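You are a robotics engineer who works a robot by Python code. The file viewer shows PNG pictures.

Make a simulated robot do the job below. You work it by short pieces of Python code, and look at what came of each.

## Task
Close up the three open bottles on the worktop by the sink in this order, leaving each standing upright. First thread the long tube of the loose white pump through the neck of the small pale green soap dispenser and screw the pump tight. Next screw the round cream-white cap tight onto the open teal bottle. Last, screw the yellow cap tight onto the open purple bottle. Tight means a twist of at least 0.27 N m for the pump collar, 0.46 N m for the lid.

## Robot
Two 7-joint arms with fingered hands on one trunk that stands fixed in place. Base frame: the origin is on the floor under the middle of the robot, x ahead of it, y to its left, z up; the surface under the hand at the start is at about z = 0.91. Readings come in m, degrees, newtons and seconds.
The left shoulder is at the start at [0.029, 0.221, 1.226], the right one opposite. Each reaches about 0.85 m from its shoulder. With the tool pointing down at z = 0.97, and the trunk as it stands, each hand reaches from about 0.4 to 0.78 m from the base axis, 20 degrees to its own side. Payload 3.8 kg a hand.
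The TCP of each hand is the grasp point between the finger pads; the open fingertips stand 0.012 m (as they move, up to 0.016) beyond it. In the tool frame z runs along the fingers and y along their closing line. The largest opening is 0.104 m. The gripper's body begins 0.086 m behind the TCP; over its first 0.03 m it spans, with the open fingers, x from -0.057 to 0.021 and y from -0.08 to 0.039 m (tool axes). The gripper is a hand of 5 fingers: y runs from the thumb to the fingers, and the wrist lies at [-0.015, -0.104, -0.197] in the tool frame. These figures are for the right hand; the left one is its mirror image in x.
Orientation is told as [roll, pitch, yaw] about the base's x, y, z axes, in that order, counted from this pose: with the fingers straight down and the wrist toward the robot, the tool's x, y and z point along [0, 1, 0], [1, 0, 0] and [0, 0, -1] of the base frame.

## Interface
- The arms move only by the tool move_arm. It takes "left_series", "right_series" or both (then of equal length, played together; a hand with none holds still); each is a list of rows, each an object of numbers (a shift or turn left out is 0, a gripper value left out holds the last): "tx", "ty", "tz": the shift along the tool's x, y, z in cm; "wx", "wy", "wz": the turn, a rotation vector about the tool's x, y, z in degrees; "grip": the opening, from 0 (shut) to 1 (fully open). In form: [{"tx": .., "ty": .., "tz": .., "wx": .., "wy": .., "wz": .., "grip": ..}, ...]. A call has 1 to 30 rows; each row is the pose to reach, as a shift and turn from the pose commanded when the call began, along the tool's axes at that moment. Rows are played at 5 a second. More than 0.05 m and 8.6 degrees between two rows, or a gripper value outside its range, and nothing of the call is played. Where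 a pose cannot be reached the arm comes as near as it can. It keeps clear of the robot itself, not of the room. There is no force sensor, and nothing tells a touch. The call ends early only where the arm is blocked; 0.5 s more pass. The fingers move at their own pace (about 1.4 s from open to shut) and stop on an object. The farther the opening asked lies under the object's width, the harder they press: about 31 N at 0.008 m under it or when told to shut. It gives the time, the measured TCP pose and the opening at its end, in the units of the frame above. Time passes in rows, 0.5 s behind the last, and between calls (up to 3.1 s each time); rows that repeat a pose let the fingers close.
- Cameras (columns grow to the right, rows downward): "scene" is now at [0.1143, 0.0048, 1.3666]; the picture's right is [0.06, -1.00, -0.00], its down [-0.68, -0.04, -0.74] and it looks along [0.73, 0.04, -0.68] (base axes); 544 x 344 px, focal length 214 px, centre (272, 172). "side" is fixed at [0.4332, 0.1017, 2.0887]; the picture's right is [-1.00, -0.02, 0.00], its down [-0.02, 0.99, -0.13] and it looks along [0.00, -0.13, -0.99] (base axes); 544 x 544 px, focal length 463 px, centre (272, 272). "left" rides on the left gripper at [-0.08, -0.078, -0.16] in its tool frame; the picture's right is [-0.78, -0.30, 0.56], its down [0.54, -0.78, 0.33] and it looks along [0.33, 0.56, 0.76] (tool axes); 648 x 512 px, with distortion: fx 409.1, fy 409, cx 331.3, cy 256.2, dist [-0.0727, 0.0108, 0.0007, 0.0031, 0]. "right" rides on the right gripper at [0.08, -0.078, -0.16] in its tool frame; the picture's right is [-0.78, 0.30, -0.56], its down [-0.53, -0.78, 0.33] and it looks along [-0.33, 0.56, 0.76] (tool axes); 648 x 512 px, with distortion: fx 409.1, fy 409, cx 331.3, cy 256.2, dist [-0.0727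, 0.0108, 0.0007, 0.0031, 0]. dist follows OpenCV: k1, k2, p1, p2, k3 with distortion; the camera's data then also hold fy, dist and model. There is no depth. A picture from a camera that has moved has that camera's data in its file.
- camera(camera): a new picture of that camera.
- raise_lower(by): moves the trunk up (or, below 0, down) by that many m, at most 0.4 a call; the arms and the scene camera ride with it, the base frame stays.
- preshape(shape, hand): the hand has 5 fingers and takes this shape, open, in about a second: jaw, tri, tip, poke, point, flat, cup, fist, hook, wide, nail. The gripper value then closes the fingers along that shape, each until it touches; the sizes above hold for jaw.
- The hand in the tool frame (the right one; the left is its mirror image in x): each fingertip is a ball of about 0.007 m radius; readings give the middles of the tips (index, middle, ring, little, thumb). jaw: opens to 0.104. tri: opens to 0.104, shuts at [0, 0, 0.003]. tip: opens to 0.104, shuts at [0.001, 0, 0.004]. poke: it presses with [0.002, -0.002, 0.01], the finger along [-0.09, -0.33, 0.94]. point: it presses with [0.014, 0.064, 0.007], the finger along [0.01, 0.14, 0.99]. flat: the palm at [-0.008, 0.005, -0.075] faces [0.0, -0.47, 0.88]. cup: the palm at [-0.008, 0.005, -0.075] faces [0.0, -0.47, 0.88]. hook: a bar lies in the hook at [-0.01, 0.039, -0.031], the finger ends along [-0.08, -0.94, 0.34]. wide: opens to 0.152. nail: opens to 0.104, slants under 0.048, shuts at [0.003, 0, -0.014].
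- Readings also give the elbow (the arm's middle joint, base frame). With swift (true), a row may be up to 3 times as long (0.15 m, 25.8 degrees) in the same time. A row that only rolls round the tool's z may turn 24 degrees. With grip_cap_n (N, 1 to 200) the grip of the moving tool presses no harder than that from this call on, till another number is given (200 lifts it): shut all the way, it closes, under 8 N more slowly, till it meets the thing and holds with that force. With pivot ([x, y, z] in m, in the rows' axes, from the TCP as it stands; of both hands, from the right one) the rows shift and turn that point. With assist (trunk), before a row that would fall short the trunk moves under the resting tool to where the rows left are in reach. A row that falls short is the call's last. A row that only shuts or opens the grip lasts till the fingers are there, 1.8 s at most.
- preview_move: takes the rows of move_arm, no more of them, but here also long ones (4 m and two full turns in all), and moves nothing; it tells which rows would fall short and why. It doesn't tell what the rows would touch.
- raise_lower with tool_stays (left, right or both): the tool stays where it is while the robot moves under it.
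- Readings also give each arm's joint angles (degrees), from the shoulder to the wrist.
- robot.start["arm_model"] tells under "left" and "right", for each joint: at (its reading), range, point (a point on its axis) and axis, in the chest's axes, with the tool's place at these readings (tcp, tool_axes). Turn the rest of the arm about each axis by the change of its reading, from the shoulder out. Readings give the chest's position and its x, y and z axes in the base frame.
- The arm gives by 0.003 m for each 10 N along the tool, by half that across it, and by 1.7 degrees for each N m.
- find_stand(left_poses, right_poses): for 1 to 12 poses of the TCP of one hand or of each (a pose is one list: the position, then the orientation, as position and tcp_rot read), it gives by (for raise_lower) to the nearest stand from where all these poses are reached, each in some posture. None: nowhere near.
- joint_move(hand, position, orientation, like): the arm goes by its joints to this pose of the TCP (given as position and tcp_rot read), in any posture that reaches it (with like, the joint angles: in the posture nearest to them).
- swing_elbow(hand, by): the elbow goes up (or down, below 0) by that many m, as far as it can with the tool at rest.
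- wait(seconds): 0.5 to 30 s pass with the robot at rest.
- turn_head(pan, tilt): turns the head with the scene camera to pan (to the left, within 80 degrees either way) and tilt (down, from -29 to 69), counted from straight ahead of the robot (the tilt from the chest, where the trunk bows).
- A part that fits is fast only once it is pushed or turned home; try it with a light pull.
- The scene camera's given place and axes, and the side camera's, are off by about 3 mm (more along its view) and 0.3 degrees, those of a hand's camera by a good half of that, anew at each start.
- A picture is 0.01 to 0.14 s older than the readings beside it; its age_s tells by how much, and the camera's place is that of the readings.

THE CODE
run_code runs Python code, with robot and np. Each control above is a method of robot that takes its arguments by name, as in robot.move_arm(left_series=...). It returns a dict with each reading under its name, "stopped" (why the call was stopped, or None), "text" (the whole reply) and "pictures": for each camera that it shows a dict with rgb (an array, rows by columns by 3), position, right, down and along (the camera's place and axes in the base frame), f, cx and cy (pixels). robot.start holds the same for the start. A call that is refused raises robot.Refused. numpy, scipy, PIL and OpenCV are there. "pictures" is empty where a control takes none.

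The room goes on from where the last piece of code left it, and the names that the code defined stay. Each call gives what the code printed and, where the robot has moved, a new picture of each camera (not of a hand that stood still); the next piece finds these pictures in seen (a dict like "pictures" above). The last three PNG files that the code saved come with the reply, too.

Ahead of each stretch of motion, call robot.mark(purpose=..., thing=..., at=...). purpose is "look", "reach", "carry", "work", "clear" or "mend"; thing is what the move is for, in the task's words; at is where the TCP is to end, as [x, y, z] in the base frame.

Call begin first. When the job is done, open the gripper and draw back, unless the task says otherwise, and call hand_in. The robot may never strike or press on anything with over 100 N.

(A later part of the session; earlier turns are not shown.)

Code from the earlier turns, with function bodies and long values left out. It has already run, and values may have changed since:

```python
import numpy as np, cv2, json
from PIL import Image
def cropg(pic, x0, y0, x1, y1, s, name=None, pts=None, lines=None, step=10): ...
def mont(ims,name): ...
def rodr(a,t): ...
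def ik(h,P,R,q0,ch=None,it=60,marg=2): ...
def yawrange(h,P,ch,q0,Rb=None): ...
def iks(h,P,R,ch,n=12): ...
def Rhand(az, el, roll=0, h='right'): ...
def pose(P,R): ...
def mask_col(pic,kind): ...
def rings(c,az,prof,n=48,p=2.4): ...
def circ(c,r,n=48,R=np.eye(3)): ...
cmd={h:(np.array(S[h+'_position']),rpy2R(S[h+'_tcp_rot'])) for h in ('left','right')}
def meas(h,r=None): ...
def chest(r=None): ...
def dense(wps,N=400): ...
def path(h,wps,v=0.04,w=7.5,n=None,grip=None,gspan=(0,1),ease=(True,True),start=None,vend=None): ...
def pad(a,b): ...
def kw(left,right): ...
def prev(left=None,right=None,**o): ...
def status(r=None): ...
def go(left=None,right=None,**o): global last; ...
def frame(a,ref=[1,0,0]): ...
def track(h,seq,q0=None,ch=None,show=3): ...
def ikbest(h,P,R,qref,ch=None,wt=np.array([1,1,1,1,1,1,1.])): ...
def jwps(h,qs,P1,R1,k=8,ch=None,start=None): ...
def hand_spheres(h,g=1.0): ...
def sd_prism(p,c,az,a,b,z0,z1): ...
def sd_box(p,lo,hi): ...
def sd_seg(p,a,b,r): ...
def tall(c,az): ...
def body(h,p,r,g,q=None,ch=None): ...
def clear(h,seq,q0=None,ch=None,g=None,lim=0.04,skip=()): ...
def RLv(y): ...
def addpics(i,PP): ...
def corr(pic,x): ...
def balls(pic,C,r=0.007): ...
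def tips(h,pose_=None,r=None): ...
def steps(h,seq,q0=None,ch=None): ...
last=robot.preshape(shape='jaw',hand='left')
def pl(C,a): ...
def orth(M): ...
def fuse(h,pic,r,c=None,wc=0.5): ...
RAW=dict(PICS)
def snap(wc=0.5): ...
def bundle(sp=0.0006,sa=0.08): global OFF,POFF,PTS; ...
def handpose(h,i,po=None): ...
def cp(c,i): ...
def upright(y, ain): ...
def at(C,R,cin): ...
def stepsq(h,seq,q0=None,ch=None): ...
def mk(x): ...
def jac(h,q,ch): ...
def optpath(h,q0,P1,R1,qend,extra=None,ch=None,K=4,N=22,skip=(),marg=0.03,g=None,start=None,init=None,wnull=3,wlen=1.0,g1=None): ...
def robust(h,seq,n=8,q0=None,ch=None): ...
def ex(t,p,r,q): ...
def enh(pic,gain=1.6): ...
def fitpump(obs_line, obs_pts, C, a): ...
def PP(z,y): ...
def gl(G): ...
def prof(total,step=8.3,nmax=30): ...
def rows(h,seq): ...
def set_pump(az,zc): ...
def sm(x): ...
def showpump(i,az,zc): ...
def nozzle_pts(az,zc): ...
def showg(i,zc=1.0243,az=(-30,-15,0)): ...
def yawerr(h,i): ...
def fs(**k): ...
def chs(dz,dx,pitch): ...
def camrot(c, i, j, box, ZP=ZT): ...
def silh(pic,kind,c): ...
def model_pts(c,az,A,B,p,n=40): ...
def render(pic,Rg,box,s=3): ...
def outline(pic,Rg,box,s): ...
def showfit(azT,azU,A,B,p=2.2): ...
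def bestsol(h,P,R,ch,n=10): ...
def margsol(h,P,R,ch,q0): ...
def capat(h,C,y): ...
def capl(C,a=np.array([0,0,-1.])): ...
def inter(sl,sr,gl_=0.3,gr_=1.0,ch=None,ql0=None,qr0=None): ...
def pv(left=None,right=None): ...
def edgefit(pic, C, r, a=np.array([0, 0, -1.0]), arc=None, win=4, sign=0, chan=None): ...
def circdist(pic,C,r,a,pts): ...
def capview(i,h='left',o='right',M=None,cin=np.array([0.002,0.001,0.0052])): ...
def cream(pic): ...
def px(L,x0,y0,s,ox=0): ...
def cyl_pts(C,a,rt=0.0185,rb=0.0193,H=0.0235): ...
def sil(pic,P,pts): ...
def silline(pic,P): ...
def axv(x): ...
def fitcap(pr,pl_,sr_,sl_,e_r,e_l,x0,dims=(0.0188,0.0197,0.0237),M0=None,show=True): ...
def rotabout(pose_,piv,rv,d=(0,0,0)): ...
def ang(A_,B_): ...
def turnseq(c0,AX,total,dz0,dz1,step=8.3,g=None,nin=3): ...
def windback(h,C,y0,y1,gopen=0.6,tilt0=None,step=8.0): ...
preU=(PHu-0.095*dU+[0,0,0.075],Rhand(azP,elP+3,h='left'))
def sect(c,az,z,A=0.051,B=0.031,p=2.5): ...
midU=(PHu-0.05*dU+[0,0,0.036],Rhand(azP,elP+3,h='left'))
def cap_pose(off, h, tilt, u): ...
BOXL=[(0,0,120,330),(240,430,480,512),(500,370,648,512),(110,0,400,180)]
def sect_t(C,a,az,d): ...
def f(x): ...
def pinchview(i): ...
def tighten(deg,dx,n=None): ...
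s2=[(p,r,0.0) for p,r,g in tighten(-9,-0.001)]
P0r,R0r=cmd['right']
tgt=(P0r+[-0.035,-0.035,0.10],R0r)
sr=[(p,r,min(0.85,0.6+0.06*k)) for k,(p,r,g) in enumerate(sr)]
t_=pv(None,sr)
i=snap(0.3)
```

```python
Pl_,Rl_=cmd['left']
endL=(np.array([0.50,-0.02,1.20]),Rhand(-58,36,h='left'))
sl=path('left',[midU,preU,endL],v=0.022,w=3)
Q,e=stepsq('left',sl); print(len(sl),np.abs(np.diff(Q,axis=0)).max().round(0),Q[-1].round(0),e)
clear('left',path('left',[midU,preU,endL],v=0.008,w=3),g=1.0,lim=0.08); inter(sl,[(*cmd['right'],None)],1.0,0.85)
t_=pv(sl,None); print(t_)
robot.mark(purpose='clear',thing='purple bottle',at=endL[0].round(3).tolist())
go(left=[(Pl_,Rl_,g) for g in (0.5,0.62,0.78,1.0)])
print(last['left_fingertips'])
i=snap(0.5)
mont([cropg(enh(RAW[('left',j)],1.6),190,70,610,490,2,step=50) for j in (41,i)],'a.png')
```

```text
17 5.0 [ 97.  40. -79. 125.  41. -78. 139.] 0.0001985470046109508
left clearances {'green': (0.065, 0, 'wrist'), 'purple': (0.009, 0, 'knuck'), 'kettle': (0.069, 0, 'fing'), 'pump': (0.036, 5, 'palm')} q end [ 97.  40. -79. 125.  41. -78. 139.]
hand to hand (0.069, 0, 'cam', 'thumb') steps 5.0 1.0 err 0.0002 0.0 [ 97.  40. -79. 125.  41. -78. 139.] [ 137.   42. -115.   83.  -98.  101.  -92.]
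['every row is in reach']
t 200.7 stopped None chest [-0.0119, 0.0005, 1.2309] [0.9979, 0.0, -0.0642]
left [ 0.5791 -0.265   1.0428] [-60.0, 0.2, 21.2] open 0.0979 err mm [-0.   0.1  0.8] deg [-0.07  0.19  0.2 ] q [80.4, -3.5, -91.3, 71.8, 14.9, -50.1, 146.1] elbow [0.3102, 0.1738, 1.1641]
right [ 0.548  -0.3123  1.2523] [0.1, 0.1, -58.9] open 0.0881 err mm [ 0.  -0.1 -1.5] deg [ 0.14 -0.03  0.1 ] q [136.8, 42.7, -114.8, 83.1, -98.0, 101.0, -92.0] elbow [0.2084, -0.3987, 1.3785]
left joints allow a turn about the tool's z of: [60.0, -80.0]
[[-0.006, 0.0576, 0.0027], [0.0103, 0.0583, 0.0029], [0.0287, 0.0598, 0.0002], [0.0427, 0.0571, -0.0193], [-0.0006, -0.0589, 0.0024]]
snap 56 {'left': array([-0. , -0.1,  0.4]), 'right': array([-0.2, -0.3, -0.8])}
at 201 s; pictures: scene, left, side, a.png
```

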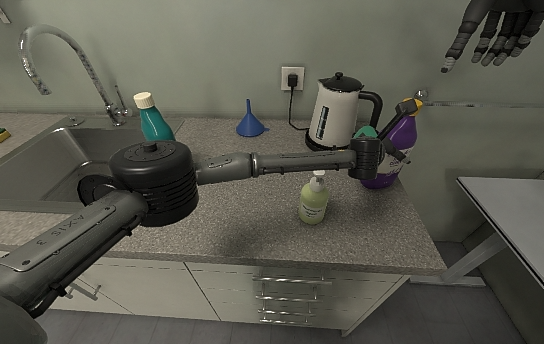

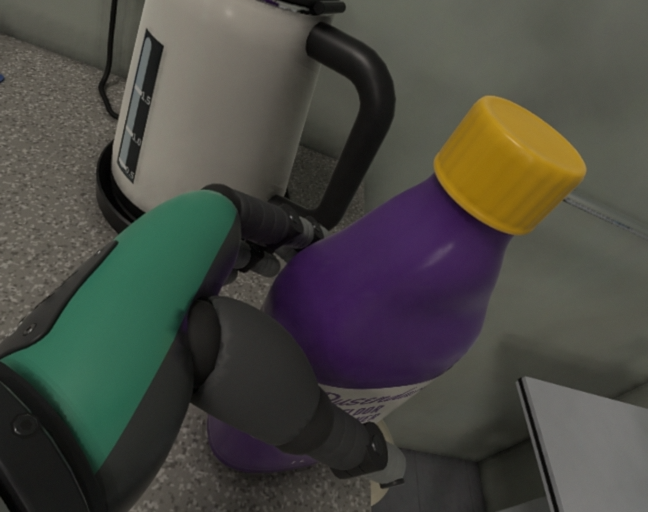

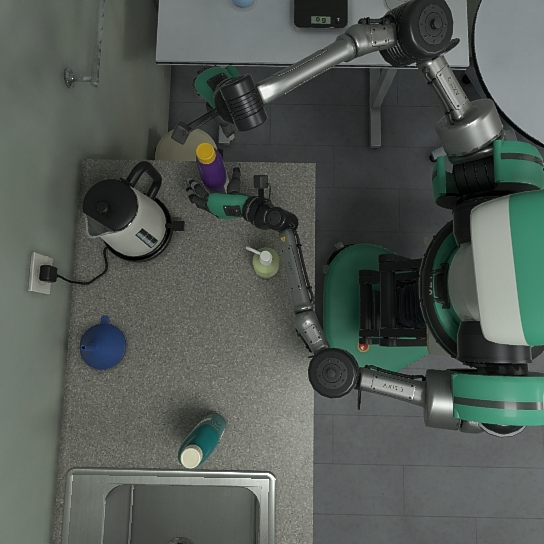

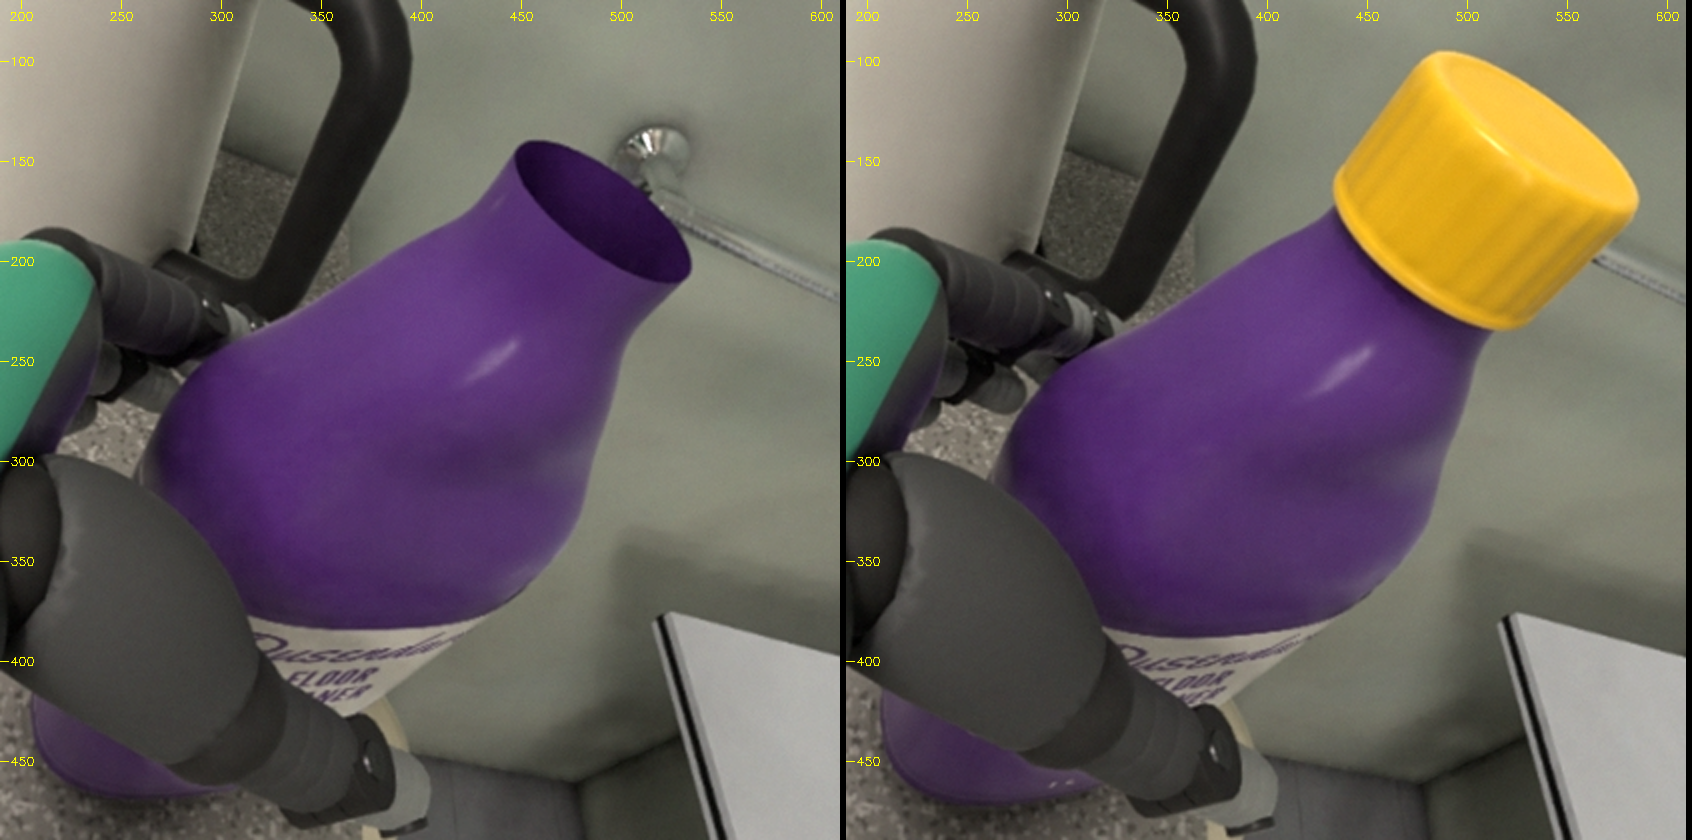

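```python
robot.mark(purpose='clear',thing='purple bottle',at=endL[0].round(3).tolist())
go(left=sl)
i=snap(0.5)
s0=robot.start['pictures']
mont([cropg(enh(s0['side'],1.3),60,130,340,490,3,step=50),cropg(enh(RAW[('side',i)],1.3),60,130,340,490,3,step=50)],'a.png')
Image.fromarray(np.concatenate([cropg(enh(s0['scene'],1.3),90,50,470,280,3,step=50),cropg(enh(RAW[('scene',i)],1.3),90,50,470,280,3,step=50)],0)).save('b.png')
```

```text
t 204.6 stopped None chest [-0.0116, 0.0005, 1.2292] [0.9979, 0.0, -0.0651]
left [ 0.4983 -0.0197  1.2018] [-54.0, 0.2, 31.9] open 0.0979 err mm [-1.7  0.3  1.8] deg [-0.11  0.17 -0.1 ] q [97.9, 40.7, -79.6, 125.3, 41.7, -77.4, 139.3] elbow [0.2677, 0.388, 1.2488]
right [ 0.5482 -0.3122  1.2528] [0.1, 0.1, -58.9] open 0.0881 err mm [ 0.2 -0.  -1. ] deg [ 0.14 -0.03  0.1 ] q [137.7, 42.3, -115.8, 82.8, -97.2, 100.6, -92.1] elbow [0.2043, -0.4006, 1.3807]
left joints allow a turn about the tool's z of: [360.0, -60.0]
snap 57 {'left': array([-0.5,  0.2,  0.6]), 'right': array([ 0. ,  0. , -0.4])}
at 205 s; pictures: scene, left, side, a.png, b.png
```

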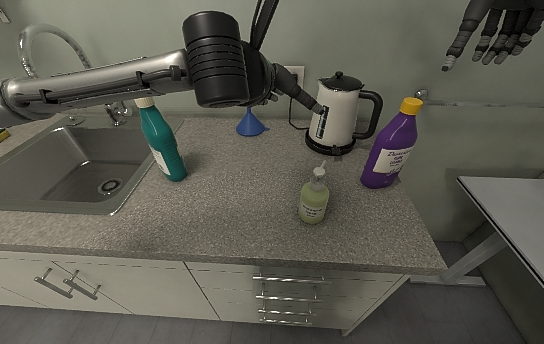

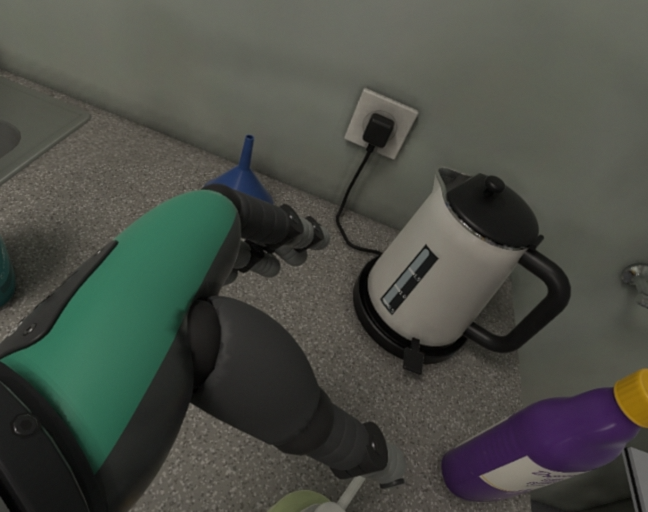

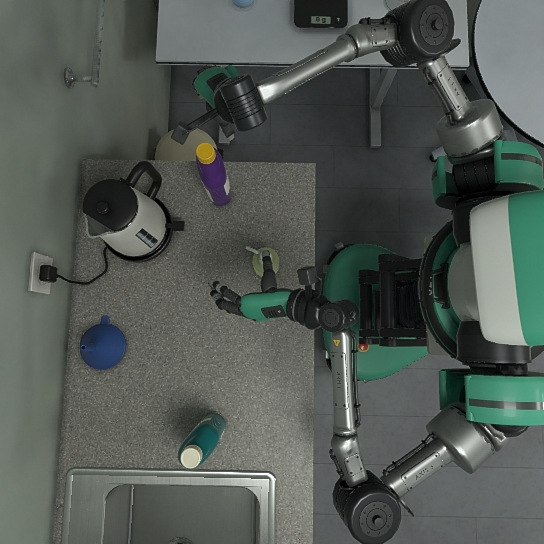

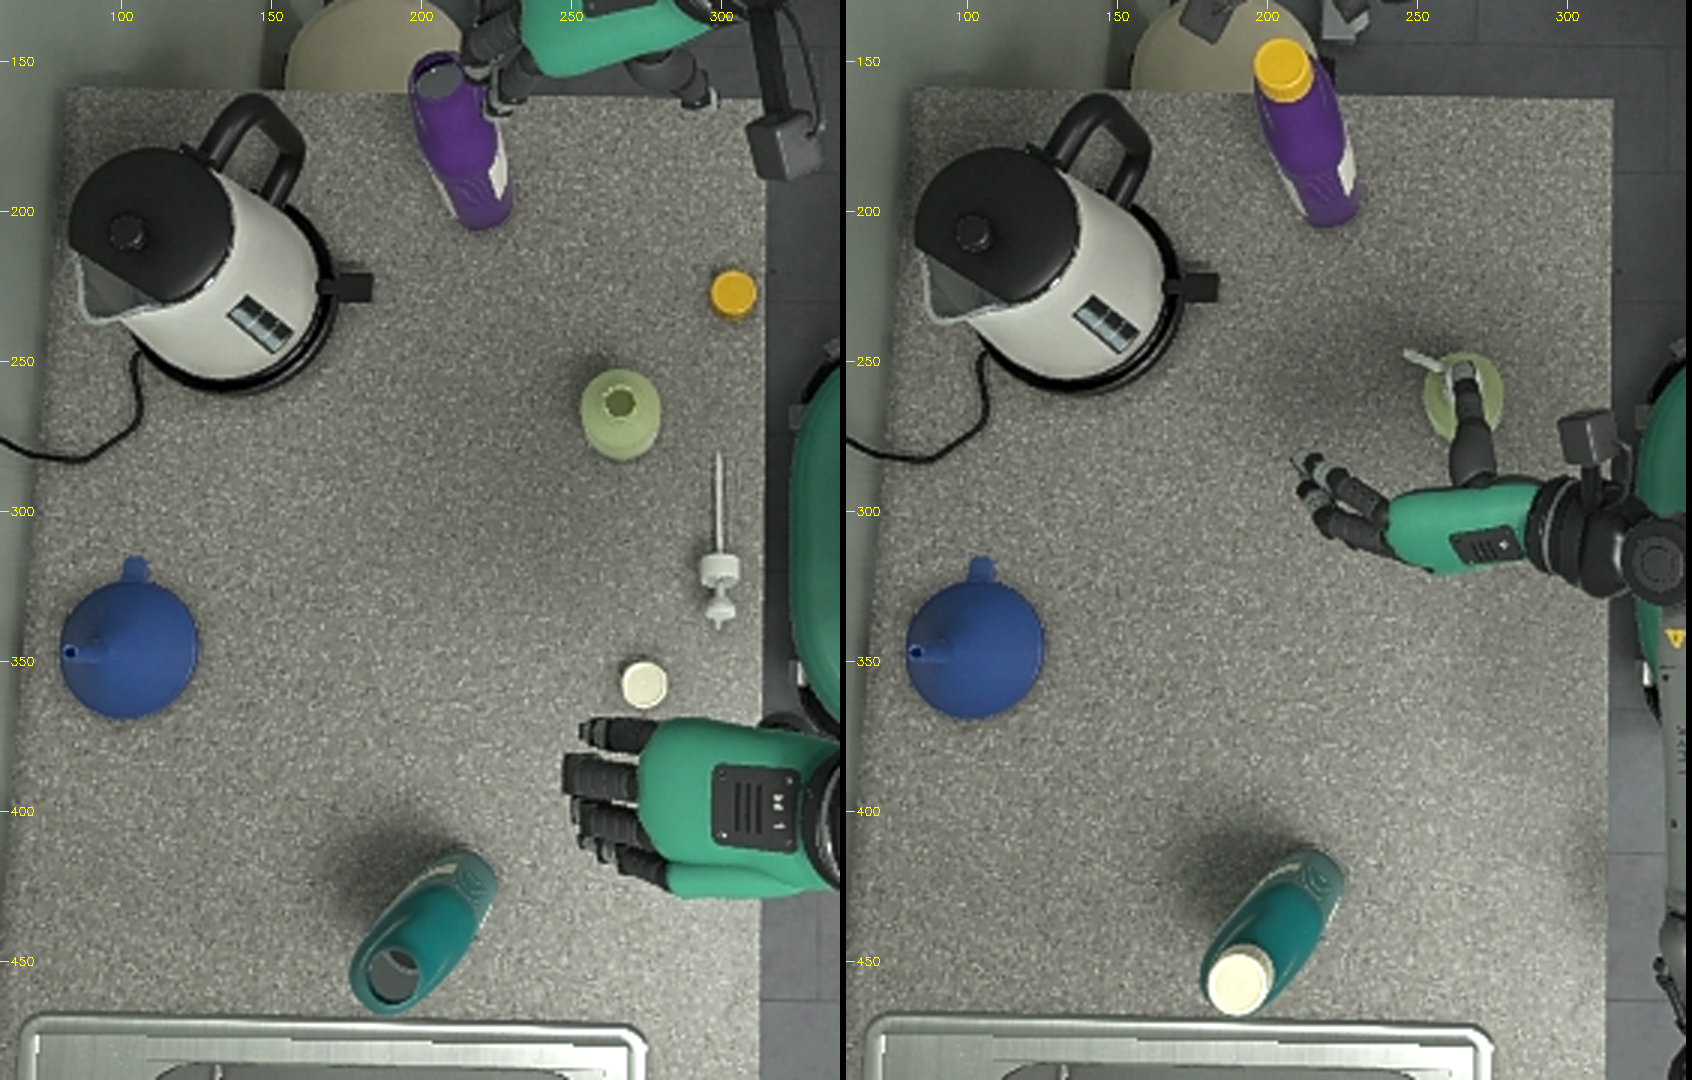

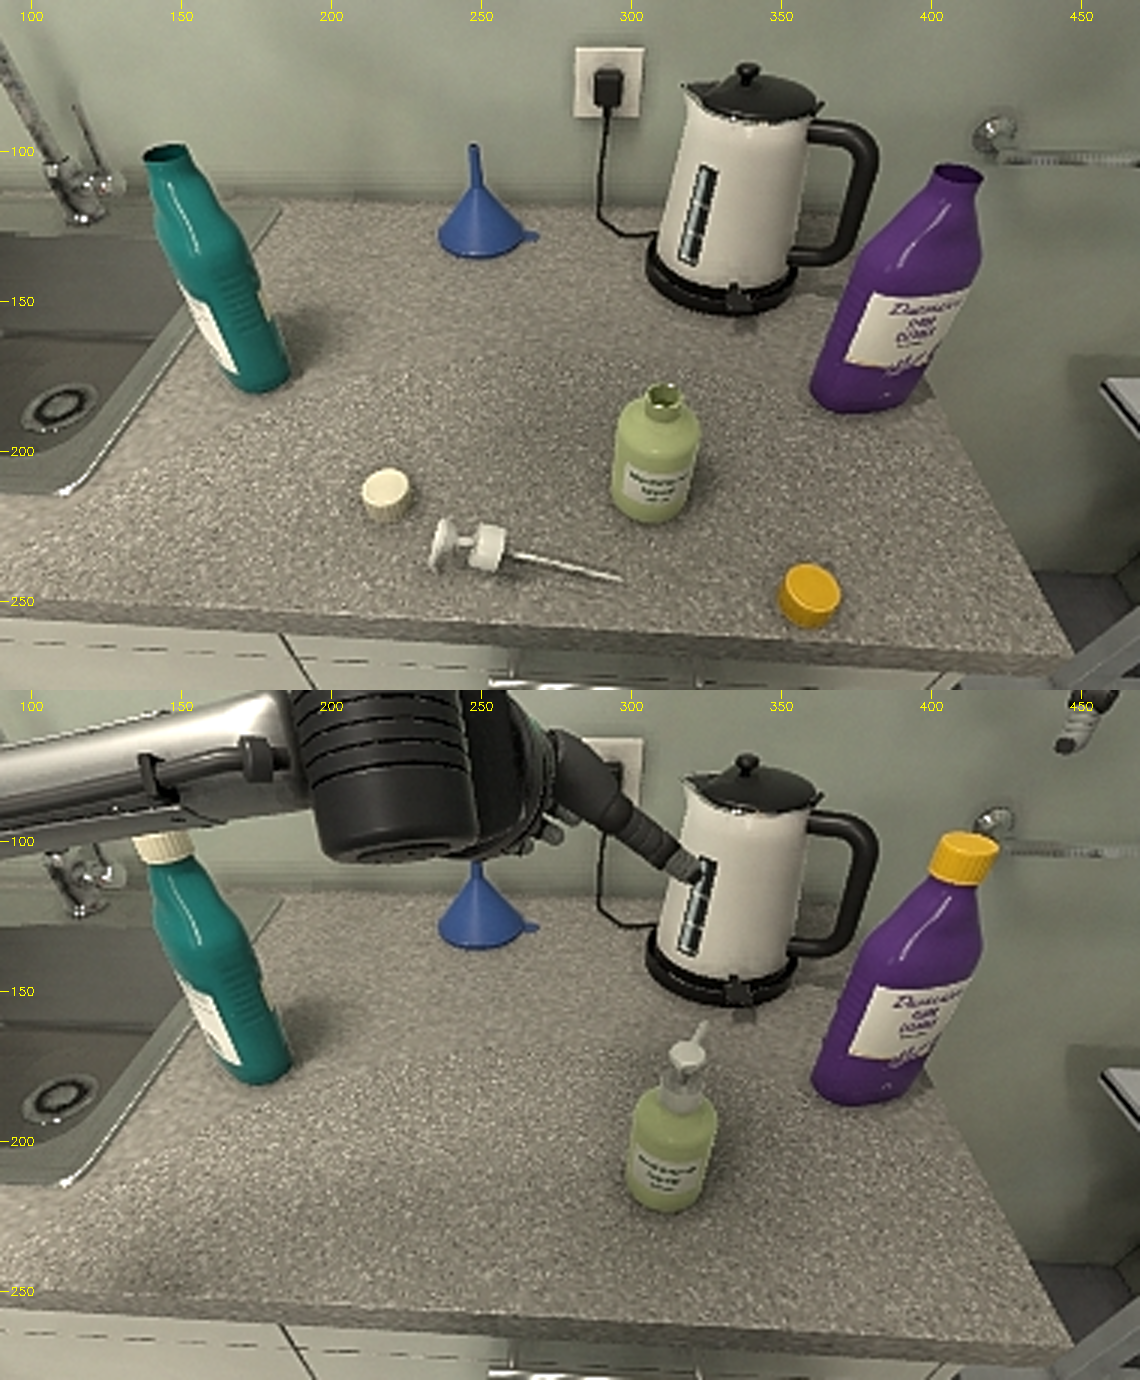

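Request:
hand_in()

```text
Handed in.
```

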